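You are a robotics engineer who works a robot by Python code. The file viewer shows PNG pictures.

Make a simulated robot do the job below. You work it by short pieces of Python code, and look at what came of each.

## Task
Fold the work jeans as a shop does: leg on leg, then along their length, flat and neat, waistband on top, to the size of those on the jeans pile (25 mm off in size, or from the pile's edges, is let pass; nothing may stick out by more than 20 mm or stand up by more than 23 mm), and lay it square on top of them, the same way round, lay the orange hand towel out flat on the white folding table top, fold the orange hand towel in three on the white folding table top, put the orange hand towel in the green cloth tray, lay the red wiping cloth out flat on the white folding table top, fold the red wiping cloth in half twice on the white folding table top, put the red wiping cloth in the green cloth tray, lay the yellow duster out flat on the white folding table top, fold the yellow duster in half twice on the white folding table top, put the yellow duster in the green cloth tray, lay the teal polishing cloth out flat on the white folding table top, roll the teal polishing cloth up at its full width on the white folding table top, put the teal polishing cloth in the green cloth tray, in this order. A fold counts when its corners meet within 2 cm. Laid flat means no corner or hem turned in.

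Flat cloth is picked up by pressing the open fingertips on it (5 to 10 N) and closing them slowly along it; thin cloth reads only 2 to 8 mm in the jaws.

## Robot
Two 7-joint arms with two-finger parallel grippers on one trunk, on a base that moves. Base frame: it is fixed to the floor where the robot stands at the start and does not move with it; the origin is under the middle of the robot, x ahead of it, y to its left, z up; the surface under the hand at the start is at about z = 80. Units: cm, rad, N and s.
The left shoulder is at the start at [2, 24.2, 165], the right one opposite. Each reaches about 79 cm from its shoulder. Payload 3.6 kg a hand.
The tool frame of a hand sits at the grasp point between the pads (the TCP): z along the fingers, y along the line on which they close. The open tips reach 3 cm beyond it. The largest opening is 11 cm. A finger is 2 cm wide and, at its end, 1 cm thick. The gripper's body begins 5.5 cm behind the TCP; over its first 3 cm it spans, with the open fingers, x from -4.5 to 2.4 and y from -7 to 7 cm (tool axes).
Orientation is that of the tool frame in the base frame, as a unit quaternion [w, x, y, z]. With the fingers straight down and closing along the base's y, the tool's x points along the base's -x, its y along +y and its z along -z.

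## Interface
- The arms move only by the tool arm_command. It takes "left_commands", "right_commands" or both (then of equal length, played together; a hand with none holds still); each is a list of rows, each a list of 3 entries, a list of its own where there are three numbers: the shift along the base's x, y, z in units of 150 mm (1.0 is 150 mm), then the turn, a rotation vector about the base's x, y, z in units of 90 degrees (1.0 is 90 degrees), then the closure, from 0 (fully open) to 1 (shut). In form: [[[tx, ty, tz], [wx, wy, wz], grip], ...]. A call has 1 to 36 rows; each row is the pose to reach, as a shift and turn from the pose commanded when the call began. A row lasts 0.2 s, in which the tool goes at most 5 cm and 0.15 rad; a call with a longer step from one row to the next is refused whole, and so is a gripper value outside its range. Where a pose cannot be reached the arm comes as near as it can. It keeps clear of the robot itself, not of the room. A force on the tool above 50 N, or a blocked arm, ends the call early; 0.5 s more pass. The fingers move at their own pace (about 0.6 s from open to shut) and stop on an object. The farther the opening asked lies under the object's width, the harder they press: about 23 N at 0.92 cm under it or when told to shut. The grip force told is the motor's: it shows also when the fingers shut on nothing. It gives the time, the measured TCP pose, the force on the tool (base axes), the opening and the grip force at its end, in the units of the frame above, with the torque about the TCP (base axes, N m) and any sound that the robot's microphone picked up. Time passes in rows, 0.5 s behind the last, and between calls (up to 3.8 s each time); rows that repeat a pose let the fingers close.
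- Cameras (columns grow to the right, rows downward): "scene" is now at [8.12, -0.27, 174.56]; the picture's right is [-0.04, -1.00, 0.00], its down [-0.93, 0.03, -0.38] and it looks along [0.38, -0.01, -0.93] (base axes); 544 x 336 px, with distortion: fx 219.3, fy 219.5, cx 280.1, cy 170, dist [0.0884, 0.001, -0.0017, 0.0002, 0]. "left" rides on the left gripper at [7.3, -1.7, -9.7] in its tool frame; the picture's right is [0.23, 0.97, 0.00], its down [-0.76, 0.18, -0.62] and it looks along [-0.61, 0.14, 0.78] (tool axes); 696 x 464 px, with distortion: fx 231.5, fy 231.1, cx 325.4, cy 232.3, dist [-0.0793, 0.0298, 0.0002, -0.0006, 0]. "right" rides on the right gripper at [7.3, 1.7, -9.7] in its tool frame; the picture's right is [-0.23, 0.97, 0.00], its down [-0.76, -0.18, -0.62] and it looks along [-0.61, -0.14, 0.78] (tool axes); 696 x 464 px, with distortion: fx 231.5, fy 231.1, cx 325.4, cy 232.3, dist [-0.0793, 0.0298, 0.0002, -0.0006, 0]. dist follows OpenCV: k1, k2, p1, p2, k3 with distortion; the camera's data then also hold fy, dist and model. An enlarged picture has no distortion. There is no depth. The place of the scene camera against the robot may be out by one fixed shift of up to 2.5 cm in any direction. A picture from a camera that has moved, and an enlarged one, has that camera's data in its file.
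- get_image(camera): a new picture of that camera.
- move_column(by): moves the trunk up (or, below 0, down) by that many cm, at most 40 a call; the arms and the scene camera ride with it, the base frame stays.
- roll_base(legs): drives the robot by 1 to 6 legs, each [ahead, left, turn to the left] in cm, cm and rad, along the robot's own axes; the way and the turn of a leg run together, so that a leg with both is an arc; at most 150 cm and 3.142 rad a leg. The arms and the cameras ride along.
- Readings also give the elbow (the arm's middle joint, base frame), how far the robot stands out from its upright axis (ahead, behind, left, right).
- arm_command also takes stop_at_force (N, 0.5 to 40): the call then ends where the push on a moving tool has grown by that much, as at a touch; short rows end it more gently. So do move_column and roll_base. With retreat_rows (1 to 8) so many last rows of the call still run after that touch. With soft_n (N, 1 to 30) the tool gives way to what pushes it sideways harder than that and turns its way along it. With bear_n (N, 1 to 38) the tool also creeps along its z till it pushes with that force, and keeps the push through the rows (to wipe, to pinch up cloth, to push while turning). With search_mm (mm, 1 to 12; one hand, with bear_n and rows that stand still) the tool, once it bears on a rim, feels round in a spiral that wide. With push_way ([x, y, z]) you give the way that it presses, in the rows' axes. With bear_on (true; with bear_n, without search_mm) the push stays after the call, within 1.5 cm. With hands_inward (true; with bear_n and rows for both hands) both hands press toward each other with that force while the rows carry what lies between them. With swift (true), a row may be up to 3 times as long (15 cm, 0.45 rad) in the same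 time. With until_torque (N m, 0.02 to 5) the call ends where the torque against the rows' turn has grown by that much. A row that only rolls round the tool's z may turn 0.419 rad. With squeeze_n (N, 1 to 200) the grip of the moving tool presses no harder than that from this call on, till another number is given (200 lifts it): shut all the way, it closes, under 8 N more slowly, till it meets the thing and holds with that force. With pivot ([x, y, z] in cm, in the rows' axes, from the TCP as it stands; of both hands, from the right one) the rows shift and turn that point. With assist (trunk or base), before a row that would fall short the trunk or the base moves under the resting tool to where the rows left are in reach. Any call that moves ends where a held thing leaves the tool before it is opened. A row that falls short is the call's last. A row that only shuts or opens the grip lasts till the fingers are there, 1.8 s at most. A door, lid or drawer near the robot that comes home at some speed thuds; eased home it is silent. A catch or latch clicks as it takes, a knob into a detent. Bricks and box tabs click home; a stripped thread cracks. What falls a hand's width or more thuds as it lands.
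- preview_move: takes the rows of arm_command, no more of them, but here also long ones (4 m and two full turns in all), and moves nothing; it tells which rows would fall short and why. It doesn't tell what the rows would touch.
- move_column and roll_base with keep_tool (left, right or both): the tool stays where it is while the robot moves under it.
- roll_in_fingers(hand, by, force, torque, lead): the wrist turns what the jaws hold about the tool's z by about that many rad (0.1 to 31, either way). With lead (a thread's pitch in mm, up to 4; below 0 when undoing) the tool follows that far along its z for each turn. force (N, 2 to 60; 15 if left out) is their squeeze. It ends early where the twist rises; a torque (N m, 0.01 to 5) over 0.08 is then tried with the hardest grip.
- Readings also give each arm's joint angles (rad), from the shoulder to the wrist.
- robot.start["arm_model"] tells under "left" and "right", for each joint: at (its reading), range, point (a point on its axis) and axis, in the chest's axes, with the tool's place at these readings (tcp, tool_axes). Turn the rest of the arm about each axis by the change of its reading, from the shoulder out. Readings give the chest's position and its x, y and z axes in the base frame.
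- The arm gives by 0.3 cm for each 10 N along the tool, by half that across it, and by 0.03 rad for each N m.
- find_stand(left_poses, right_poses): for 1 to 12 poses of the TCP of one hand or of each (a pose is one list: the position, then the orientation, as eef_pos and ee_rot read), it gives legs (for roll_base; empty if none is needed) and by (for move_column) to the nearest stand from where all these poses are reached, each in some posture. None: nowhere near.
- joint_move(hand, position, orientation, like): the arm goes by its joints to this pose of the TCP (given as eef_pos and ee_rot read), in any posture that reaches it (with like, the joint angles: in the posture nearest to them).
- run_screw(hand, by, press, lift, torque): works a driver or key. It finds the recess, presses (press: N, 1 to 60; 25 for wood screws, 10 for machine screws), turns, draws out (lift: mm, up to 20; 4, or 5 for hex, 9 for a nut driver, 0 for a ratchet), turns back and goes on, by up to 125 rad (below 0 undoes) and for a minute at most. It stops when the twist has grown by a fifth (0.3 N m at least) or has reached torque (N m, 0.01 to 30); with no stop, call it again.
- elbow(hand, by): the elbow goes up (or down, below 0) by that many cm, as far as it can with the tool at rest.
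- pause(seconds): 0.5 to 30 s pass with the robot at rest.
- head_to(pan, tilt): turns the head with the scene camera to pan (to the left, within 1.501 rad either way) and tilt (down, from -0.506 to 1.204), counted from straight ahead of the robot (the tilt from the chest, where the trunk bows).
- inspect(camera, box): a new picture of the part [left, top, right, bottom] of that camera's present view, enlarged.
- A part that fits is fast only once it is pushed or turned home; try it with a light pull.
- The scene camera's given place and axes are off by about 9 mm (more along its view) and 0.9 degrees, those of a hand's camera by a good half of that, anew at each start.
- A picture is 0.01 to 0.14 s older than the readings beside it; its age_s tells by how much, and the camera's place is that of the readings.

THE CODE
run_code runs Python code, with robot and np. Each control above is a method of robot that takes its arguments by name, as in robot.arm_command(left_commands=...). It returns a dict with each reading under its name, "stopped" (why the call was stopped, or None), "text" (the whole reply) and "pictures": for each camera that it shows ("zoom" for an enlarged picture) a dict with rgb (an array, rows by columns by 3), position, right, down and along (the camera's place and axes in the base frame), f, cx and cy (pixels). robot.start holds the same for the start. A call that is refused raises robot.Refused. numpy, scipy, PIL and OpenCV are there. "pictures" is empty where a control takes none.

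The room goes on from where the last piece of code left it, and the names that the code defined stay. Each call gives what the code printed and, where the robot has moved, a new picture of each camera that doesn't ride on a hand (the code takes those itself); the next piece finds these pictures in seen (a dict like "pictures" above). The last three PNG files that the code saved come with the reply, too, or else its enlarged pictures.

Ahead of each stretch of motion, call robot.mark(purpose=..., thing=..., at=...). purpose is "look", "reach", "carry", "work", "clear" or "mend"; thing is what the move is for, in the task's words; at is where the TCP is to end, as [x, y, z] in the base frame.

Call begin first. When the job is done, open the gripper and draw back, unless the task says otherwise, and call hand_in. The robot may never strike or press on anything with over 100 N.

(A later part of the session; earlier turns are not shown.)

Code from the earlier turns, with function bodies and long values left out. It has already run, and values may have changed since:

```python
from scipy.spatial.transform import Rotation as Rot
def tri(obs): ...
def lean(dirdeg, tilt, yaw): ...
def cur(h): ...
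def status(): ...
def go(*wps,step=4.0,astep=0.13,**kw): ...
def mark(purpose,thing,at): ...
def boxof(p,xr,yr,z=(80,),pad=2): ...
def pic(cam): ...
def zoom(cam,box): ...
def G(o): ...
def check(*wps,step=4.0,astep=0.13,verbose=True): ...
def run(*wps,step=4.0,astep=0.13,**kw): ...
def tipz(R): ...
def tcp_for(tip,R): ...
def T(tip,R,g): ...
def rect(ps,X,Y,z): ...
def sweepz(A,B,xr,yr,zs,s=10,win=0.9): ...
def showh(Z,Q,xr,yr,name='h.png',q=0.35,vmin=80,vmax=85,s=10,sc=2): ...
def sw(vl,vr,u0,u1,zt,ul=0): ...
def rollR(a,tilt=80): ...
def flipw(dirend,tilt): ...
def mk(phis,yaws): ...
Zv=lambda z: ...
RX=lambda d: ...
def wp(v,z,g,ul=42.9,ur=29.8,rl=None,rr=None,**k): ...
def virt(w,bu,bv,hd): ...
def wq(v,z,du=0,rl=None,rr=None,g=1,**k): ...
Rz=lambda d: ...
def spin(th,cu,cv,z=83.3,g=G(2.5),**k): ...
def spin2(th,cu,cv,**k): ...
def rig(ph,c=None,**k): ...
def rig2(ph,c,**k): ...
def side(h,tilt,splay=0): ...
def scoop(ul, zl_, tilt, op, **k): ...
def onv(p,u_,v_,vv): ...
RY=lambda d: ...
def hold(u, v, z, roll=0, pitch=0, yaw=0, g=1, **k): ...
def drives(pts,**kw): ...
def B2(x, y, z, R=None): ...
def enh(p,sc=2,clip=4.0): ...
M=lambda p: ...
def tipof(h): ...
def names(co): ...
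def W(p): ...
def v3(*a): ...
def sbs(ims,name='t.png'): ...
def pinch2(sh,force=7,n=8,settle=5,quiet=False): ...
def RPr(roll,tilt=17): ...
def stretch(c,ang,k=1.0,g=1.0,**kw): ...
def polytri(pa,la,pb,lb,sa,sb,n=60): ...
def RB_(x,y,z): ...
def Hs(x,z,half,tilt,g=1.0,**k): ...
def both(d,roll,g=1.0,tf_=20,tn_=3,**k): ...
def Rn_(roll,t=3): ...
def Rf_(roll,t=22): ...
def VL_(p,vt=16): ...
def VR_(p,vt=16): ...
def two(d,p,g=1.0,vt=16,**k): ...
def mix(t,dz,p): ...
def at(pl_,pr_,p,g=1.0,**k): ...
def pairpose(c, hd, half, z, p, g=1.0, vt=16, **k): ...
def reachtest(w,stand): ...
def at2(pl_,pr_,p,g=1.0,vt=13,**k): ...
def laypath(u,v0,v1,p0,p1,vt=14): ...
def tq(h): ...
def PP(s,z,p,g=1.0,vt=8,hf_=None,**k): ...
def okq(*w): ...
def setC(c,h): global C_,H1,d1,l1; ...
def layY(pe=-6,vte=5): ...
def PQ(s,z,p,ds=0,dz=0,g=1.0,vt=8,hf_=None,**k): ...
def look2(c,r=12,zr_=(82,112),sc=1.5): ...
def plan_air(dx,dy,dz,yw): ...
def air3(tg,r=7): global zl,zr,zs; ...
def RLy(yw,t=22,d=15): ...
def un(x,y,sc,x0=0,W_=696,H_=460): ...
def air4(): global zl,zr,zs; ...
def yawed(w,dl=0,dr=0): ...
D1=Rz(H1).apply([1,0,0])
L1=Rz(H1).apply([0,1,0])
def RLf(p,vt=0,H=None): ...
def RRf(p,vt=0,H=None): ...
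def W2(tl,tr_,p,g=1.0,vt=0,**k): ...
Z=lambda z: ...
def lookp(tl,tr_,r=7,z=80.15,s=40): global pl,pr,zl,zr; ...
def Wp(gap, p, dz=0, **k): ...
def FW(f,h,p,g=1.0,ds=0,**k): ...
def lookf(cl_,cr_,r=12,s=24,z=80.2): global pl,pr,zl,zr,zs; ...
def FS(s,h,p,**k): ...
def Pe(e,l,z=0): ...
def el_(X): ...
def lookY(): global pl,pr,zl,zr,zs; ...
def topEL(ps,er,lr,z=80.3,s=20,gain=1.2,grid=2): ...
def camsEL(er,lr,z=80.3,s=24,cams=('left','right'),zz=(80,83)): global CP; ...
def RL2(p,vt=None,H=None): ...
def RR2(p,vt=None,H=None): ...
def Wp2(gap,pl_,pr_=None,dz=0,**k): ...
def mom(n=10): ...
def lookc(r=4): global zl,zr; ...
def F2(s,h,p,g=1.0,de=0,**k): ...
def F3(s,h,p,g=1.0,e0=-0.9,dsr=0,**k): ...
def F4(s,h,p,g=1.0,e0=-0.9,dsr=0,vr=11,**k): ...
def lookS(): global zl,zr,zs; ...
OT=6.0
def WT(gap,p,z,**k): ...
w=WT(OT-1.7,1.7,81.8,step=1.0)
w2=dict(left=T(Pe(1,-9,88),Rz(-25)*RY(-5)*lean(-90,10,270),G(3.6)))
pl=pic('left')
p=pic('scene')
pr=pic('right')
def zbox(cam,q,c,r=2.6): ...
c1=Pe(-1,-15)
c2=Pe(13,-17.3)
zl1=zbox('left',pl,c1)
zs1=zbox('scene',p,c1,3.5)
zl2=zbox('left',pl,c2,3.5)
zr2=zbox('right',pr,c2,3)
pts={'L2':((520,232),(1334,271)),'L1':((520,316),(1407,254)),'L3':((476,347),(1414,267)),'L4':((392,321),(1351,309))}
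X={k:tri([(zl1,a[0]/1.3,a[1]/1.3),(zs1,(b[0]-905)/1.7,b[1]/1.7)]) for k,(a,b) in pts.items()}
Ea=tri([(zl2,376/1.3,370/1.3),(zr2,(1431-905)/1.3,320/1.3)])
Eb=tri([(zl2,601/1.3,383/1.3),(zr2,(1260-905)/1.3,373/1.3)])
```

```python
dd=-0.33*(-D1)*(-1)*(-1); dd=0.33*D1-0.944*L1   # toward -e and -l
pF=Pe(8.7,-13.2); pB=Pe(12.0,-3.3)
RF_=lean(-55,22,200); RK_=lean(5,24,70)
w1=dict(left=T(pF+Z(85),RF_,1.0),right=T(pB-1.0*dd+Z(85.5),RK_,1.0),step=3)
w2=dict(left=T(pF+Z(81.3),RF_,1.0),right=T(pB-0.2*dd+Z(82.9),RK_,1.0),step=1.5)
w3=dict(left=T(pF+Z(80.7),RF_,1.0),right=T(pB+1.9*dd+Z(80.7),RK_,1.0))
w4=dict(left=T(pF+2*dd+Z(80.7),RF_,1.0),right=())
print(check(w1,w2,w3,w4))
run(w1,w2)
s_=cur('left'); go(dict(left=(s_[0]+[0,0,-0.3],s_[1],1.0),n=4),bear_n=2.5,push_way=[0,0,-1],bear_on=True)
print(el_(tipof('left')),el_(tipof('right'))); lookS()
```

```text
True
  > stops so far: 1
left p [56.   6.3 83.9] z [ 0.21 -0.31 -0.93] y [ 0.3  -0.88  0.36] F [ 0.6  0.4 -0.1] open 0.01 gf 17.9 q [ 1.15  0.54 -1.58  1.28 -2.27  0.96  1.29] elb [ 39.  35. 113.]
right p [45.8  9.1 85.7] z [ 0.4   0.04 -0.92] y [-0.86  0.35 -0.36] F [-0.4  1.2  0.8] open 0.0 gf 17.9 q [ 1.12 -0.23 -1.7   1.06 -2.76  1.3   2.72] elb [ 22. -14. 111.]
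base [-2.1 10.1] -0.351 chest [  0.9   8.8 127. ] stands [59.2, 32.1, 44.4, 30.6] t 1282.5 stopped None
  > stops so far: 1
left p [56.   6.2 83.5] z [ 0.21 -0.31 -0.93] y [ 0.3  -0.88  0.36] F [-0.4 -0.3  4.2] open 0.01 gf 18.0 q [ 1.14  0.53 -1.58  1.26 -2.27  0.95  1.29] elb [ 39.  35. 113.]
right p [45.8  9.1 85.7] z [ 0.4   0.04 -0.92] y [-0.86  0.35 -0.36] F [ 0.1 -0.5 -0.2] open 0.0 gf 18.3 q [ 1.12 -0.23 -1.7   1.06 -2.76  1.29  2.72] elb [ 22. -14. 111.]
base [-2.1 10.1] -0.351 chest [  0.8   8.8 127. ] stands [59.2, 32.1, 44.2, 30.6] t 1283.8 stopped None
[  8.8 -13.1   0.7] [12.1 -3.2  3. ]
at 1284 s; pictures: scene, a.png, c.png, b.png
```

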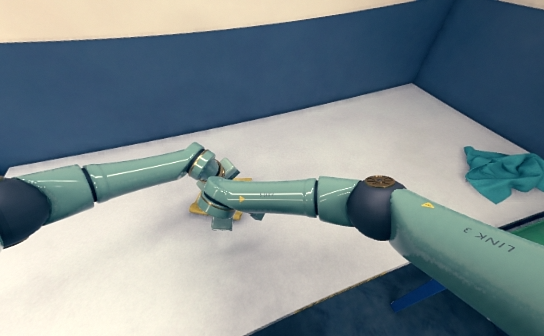

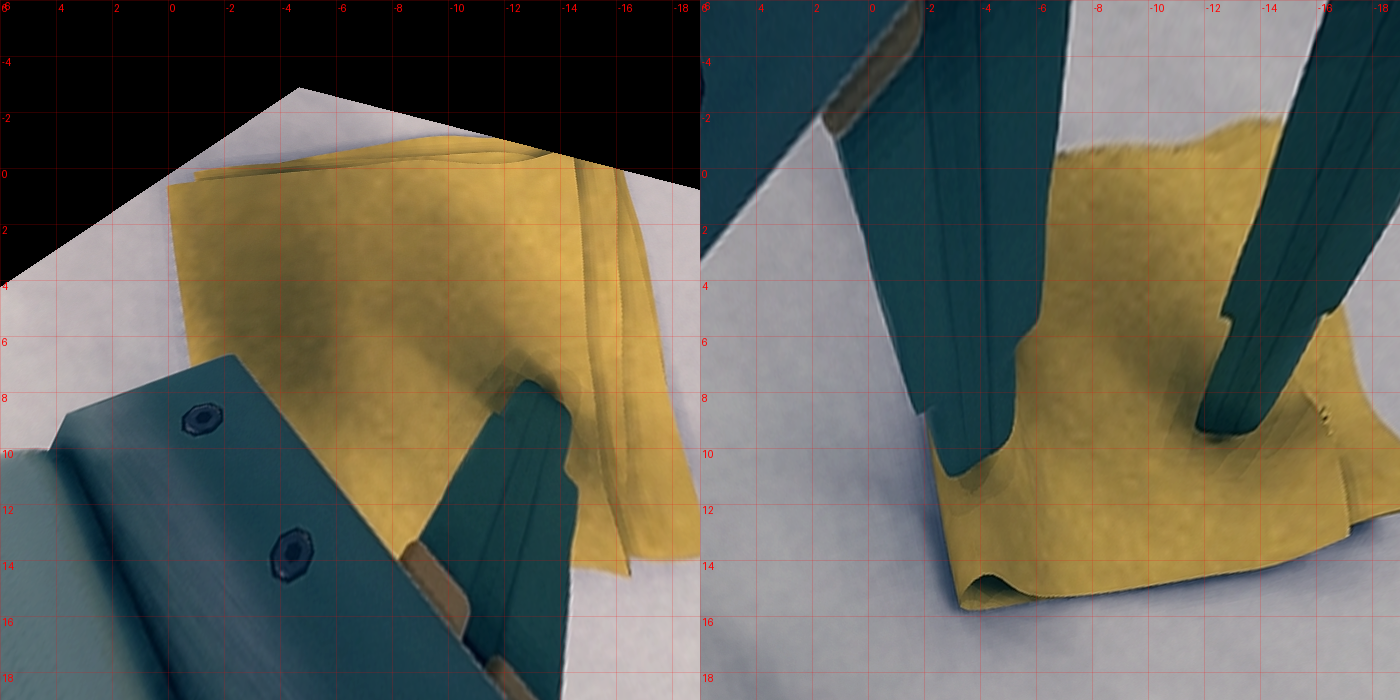

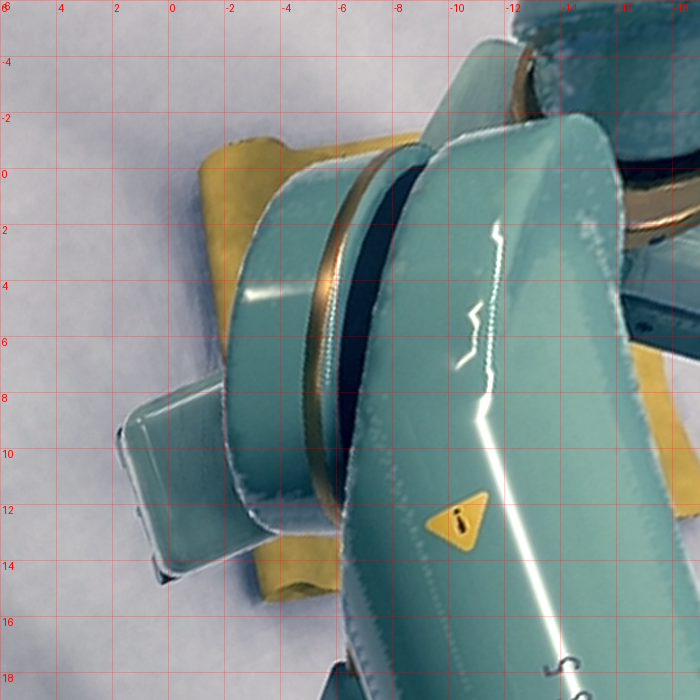

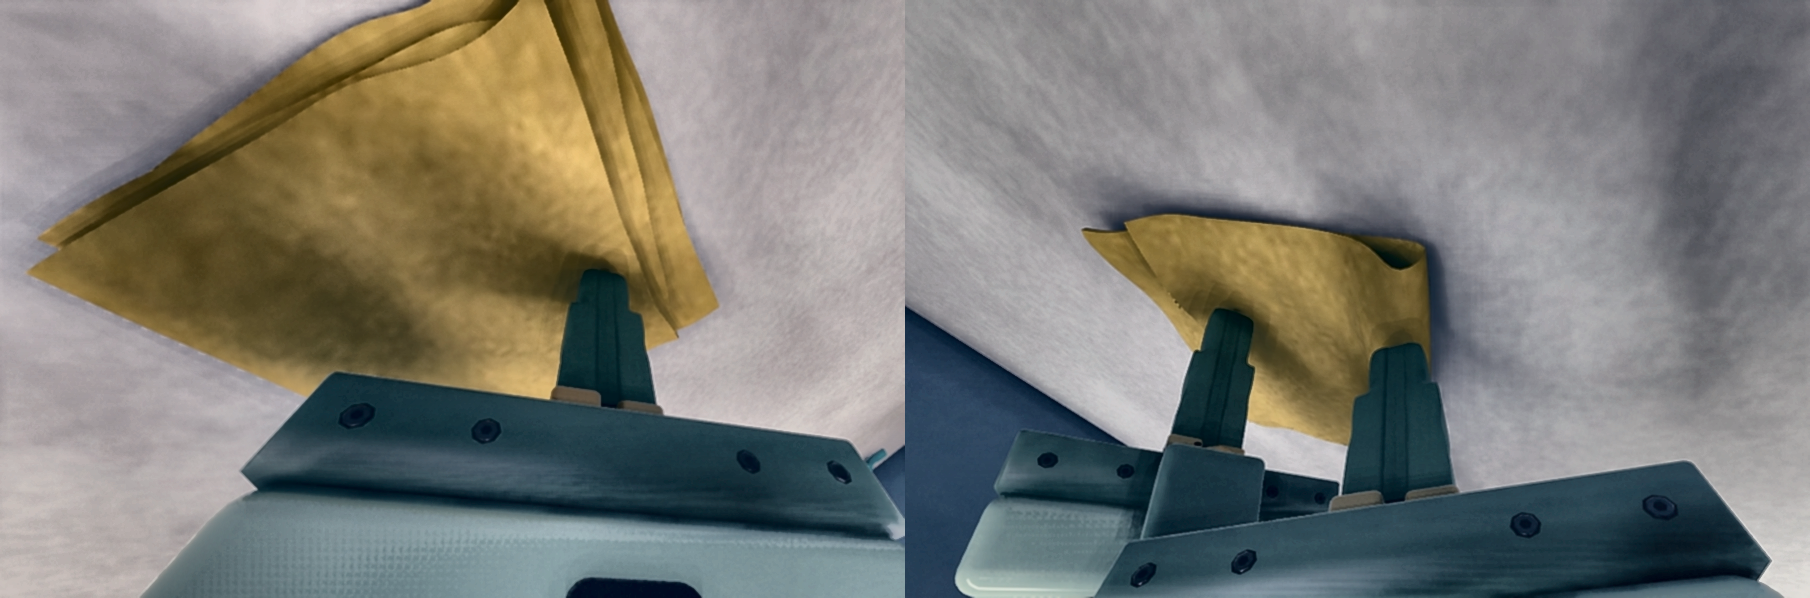

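```python
import inspect as _i
print(status())
print(pF,pB,dd)
print(tipof('left'),tipof('right'))
lookc()
```

```text
left p [56.   6.2 83.5] z [ 0.21 -0.31 -0.93] y [ 0.3  -0.88  0.36] F [-0.4 -0.3  4.2] open 0.01 gf 18.0 q [ 1.14  0.53 -1.58  1.26 -2.27  0.95  1.29] elb [ 39.  35. 113.]
right p [45.8  9.1 85.7] z [ 0.4   0.04 -0.92] y [-0.86  0.35 -0.36] F [ 0.1 -0.5 -0.2] open 0.0 gf 18.3 q [ 1.12 -0.23 -1.7   1.06 -2.76  1.29  2.72] elb [ 22. -14. 111.]
base [-2.1 10.1] -0.351 chest [  0.8   8.8 127. ] stands [59.2, 32.1, 44.2, 30.6] t 1283.8 stopped None
None
[56.81953444  5.3506169   0.        ] [47.11449535  9.18626757  0.        ] [ 0.93526587 -0.35399684  0.        ]
[56.63473036  5.31445851 80.74613746] [46.98168112  9.17984141 82.96277452]
at 1284 s; pictures: a.png
```

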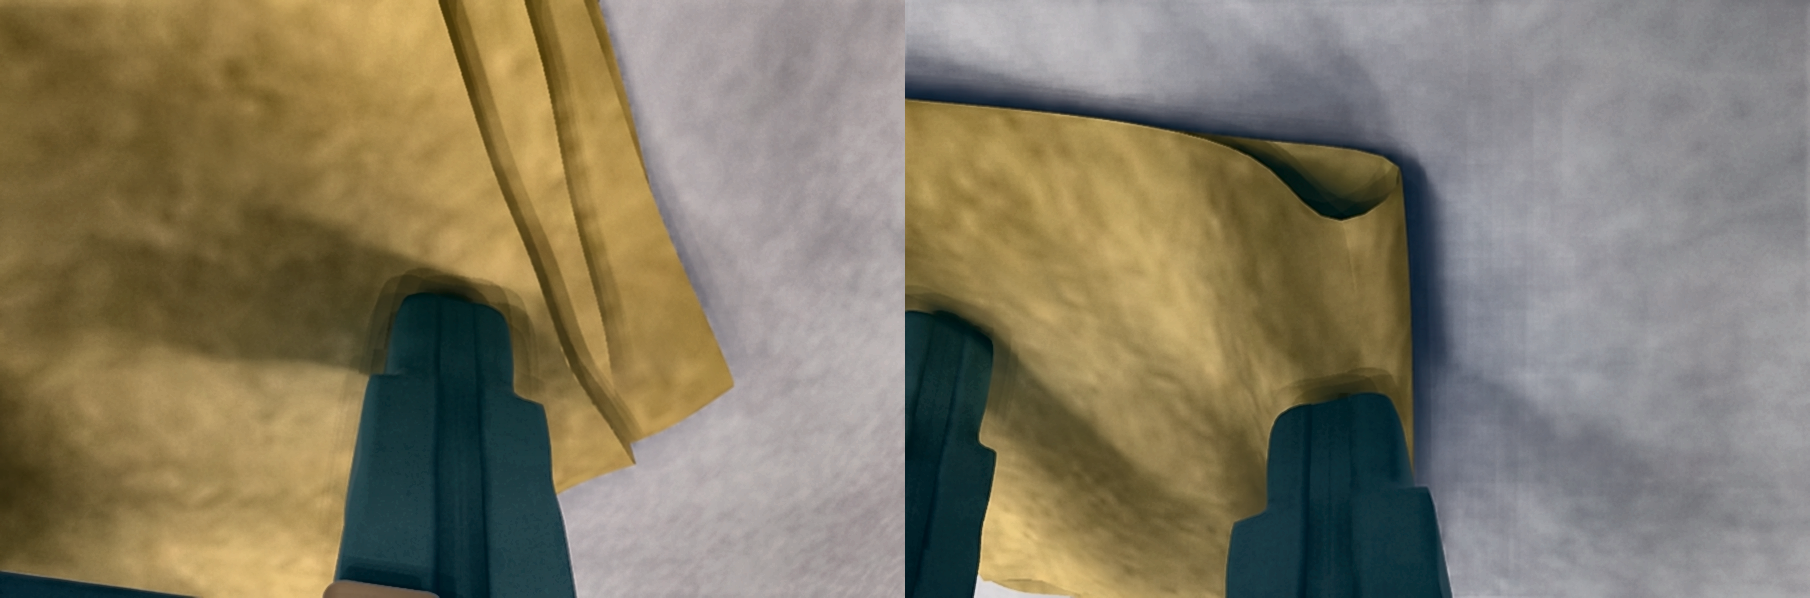

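```python
lookS()
```

```text
at 1284 s; pictures: a.png, c.png, b.png
```

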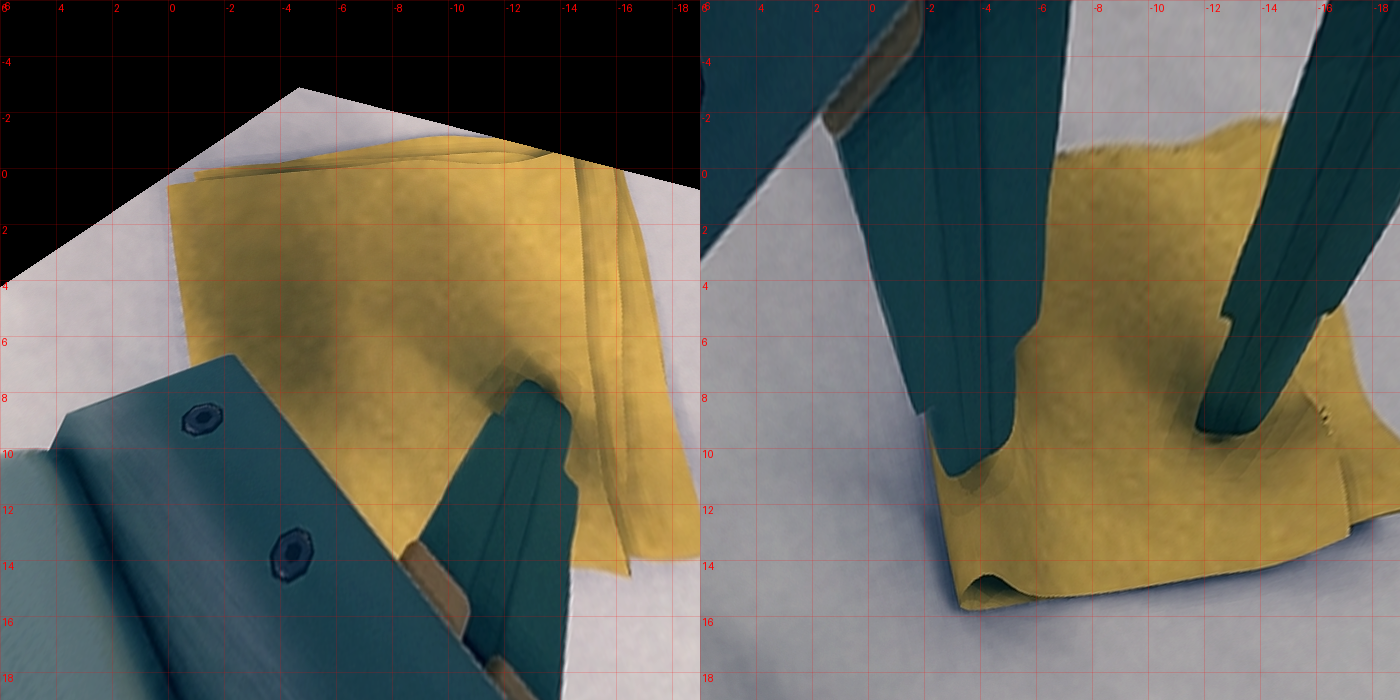

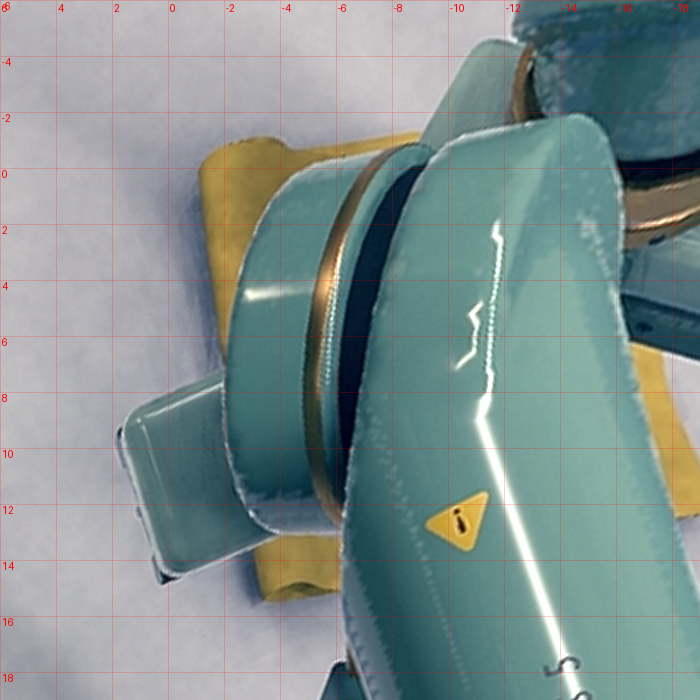

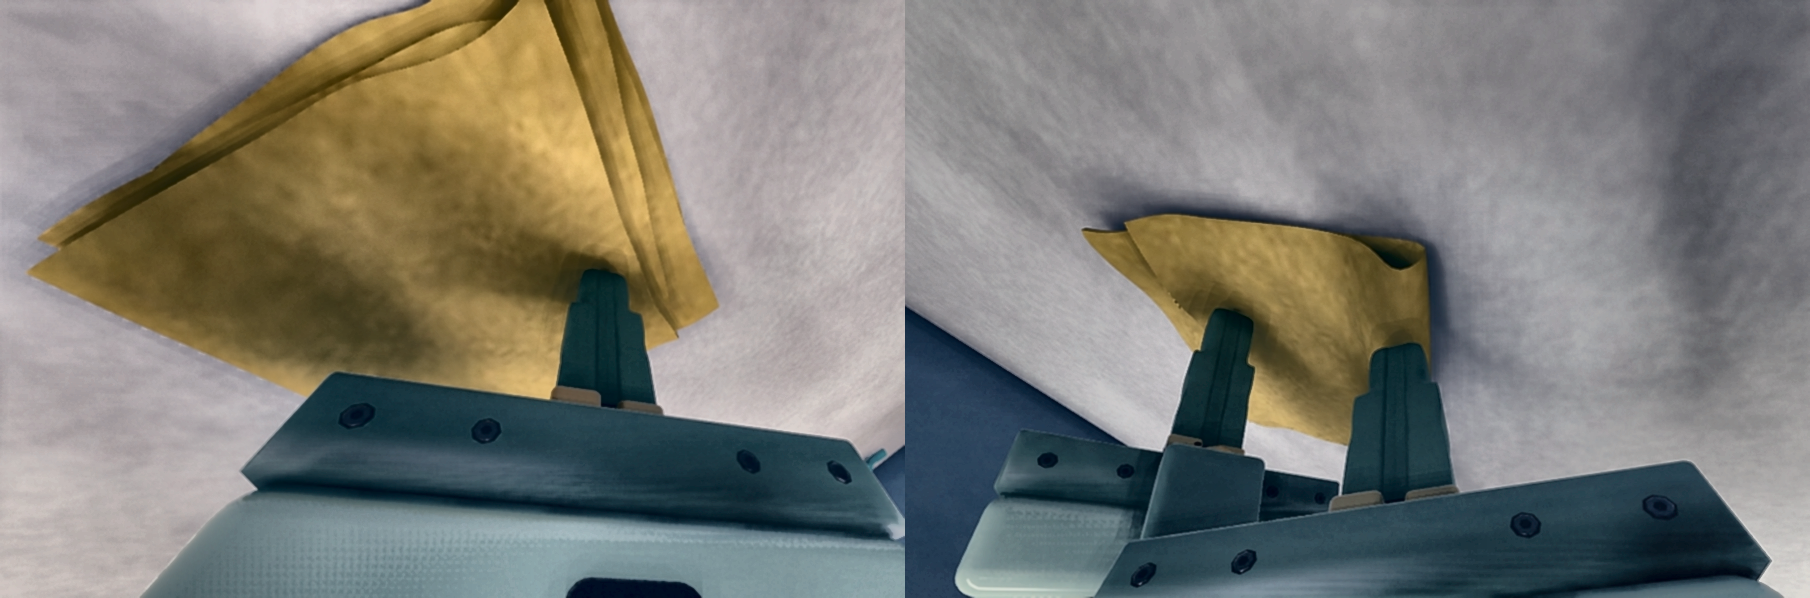

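```python
t0=tipof('right'); 
mark('work','yellow duster',tcp_for(v3(*(t0+1.8*dd)[:2],80.9),RK_))
run(dict(right=T(v3(t0[0],t0[1],81.55),RK_,1.0),step=0.8),dict(right=T(v3(*(t0+1.8*dd)[:2],81.3),RK_,1.0),step=0.5))
print(el_(tipof('left')),el_(tipof('right')))
lookS()
```

```text
> stops so far: 1
left p [56.1  6.3 83.4] z [ 0.19 -0.31 -0.93] y [ 0.31 -0.88  0.36] F [9.3 0.2 1. ] open 0.01 gf 18.1 q [ 1.14  0.53 -1.57  1.24 -2.23  0.96  1.25] elb [ 39.  35. 113.]
right p [47.   8.7 84. ] z [ 0.42  0.03 -0.9 ] y [-0.85  0.34 -0.39] F [-10.3   0.3   3.7] open 0.0 gf 17.9 q [ 1.09 -0.26 -1.7   0.93 -2.77  1.21  2.7 ] elb [ 21. -12. 111.]
base [-2.1 10.1] -0.351 chest [  0.7   8.9 127. ] stands [59.5, 32.1, 43.9, 30.7] t 1285.6 stopped None
[  8.8 -13.1   0.6] [11.6 -4.5  1.3]
at 1286 s; pictures: scene, a.png, c.png, b.png
```

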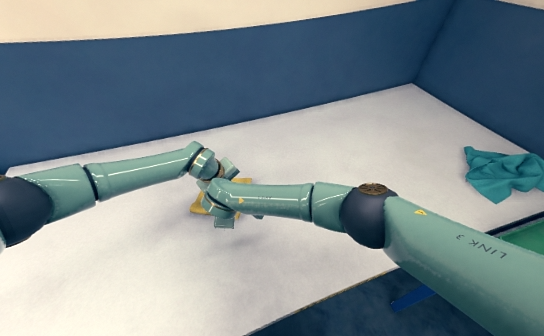

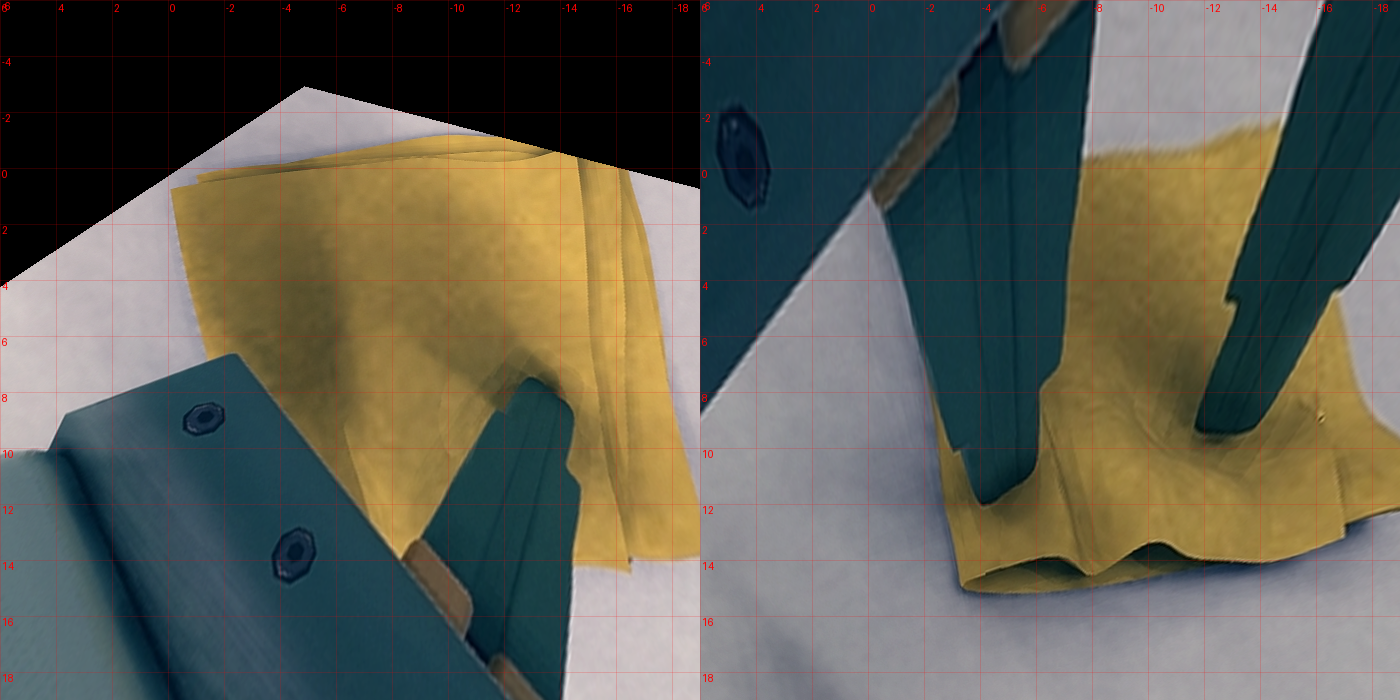

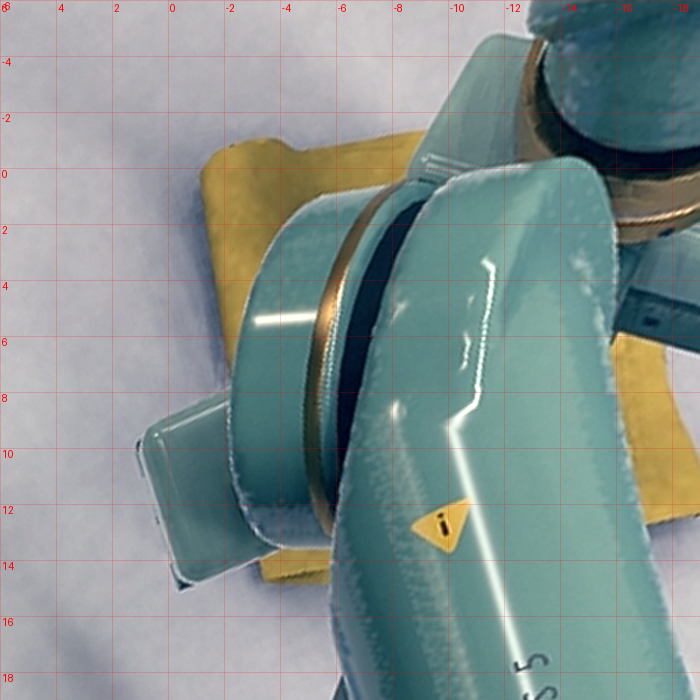

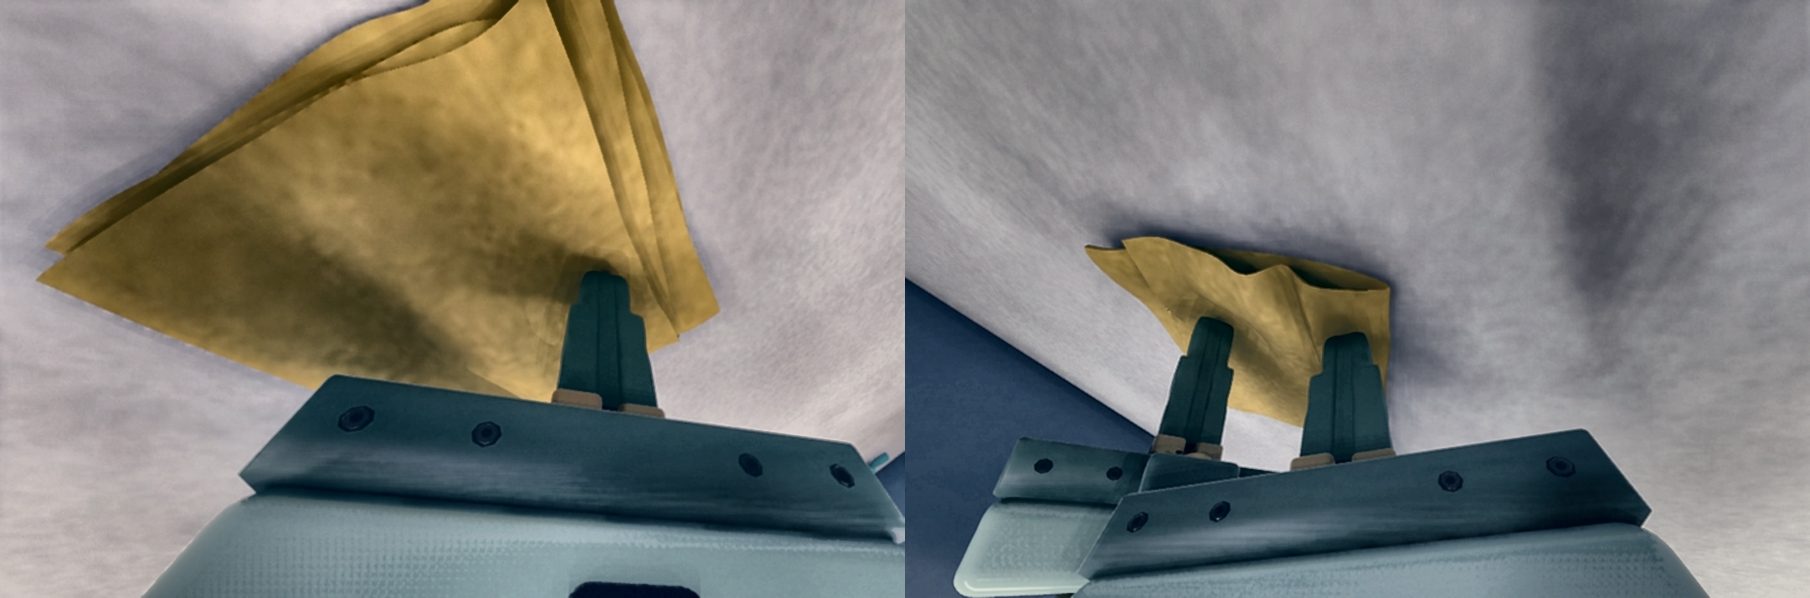

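```python
t1=tipof('right')
RK2=Rot.from_rotvec(np.array([0,-1,0])*np.radians(8))*RK_
mark('work','yellow duster',tcp_for(v3(t1[0]+0.2,t1[1]-0.1,80.95),RK2))
run(dict(right=T(v3(t1[0]+0.2,t1[1]-0.1,81.05),RK2,1.0),n=3))
print(el_(tipof('left')),el_(tipof('right')))
lookc()
```

```text
> stops so far: 1
left p [55.9  6.3 83.5] z [ 0.21 -0.31 -0.93] y [ 0.3  -0.88  0.36] F [ 1.7 -0.4  3.9] open 0.01 gf 17.9 q [ 1.14  0.53 -1.58  1.26 -2.27  0.95  1.29] elb [ 39.  35. 113.]
right p [47.3  8.4 83.7] z [ 0.51  0.03 -0.86] y [-0.81  0.35 -0.47] F [-0.5  0.3  2.5] open 0.0 gf 18.3 q [ 1.08 -0.23 -1.76  1.   -2.88  1.15  2.85] elb [ 21. -14. 110.]
base [-2.1 10.1] -0.351 chest [  0.7   8.9 127.1] stands [59.2, 32.1, 44.1, 30.6] t 1286.5 stopped None
[  8.8 -13.    0.7] [11.4 -5.1  1.1]
at 1287 s; pictures: scene, a.png
```

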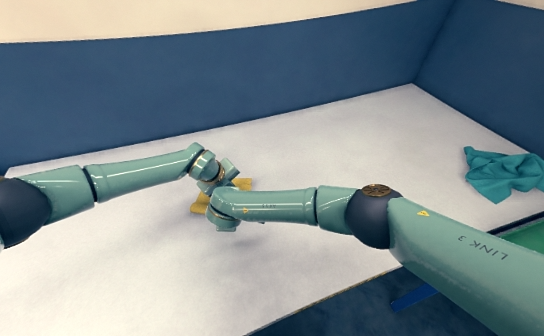

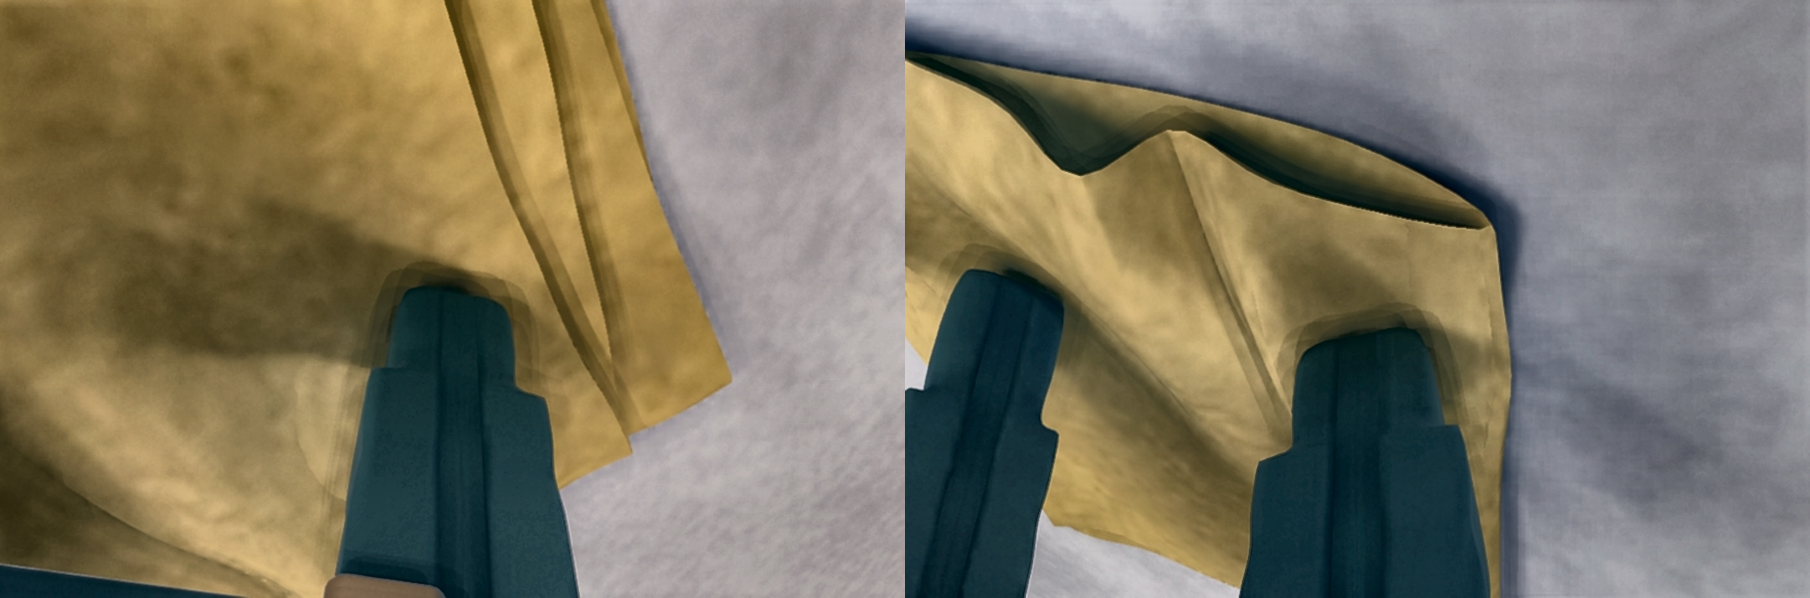

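```python
pl_,Rl_=cur('left'); pr_,Rr_=cur('right')
mark('work','yellow duster',pl_+1.8*dd)
r=go(dict(left=(pl_,Rl_,1.0),right=(pr_,Rr_,1.0),n=3),dict(left=(pl_+1.8*dd,Rl_,1.0),right=(),n=6),dict(left=(),right=(),n=1),bear_n=3,push_way=[0,0,-1])
print(el_(tipof('left')),el_(tipof('right')))
lookS()
```

```text
> stops so far: 1
left p [57.7  5.7 83.5] z [ 0.2  -0.31 -0.93] y [ 0.3  -0.88  0.36] F [-1.3  0.2  1.5] open 0.01 gf 18.3 q [ 1.15  0.48 -1.56  1.15 -2.2   0.95  1.2 ] elb [ 39.  33. 113.]
right p [47.3  8.4 83.7] z [ 0.51  0.03 -0.86] y [-0.81  0.35 -0.47] F [-0.5 -0.8  2.3] open 0.0 gf 18.3 q [ 1.08 -0.23 -1.75  1.   -2.87  1.15  2.84] elb [ 21. -14. 110.]
base [-2.1 10.1] -0.351 chest [  0.7   8.9 127.1] stands [60.9, 32.1, 42.8, 30.6] t 1288.7 stopped None
[  8.2 -14.7   0.7] [11.4 -5.1  1.1]
at 1289 s; pictures: scene, a.png, c.png, b.png
```

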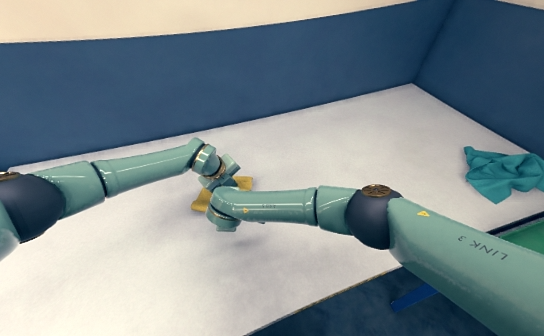

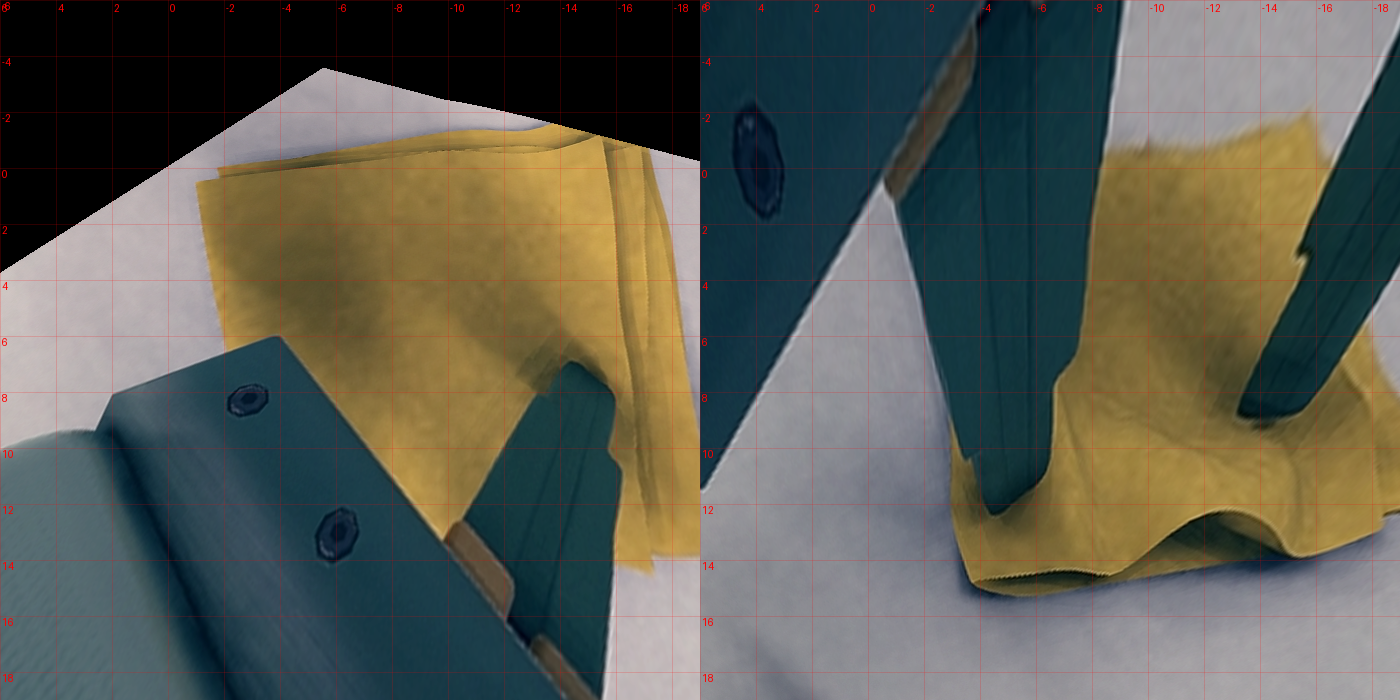

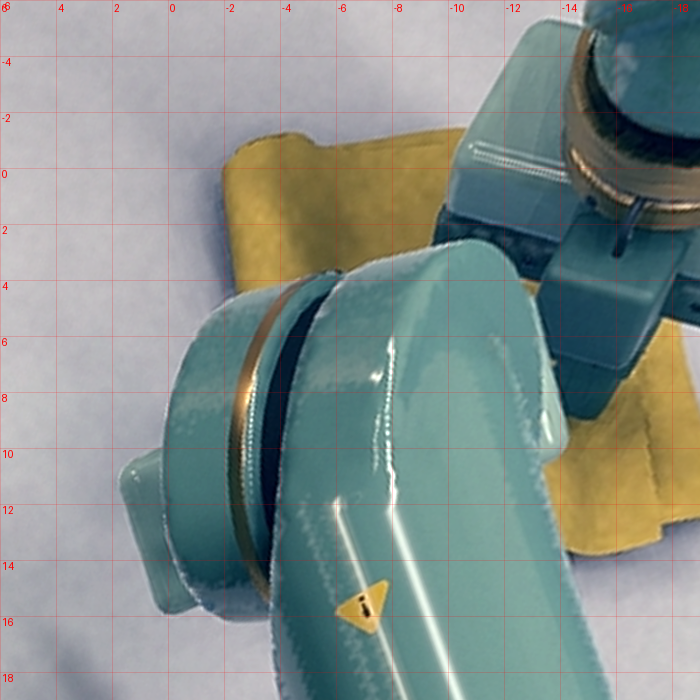

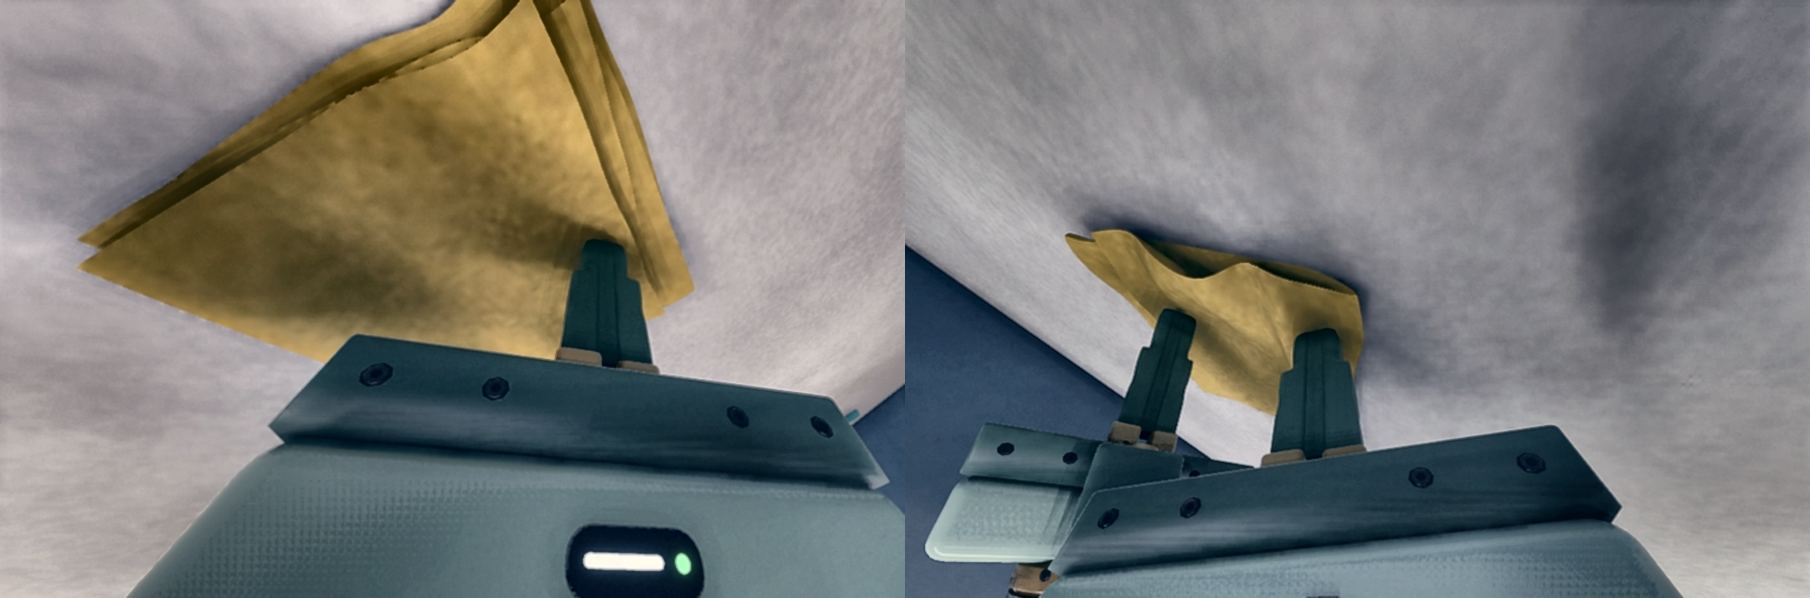

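```python
pl_,Rl_=cur('left')
tgt=pl_+Z(4.5)+0.8*dd
mark('clear','yellow duster',tgt)
run(dict(left=(tgt,Rl_,1.0),step=2))
lookS()
```

```text
> stops so far: 1
left p [58.5  5.5 88. ] z [ 0.21 -0.31 -0.93] y [ 0.3  -0.88  0.36] F [ 0.6 -0.2 -0.2] open 0.01 gf 17.7 q [ 1.23  0.53 -1.56  1.24 -2.2   1.04  1.21] elb [ 40.  34. 115.]
right p [47.3  8.4 83.7] z [ 0.51  0.03 -0.86] y [-0.81  0.35 -0.47] F [-0.7  0.4  3. ] open 0.0 gf 18.1 q [ 1.08 -0.23 -1.75  1.   -2.87  1.15  2.84] elb [ 21. -14. 110.]
base [-2.1 10.1] -0.351 chest [  0.7   8.9 127.1] stands [61.7, 32.1, 44.0, 30.6] t 1290.0 stopped None
at 1290 s; pictures: scene, a.png, c.png, b.png
```

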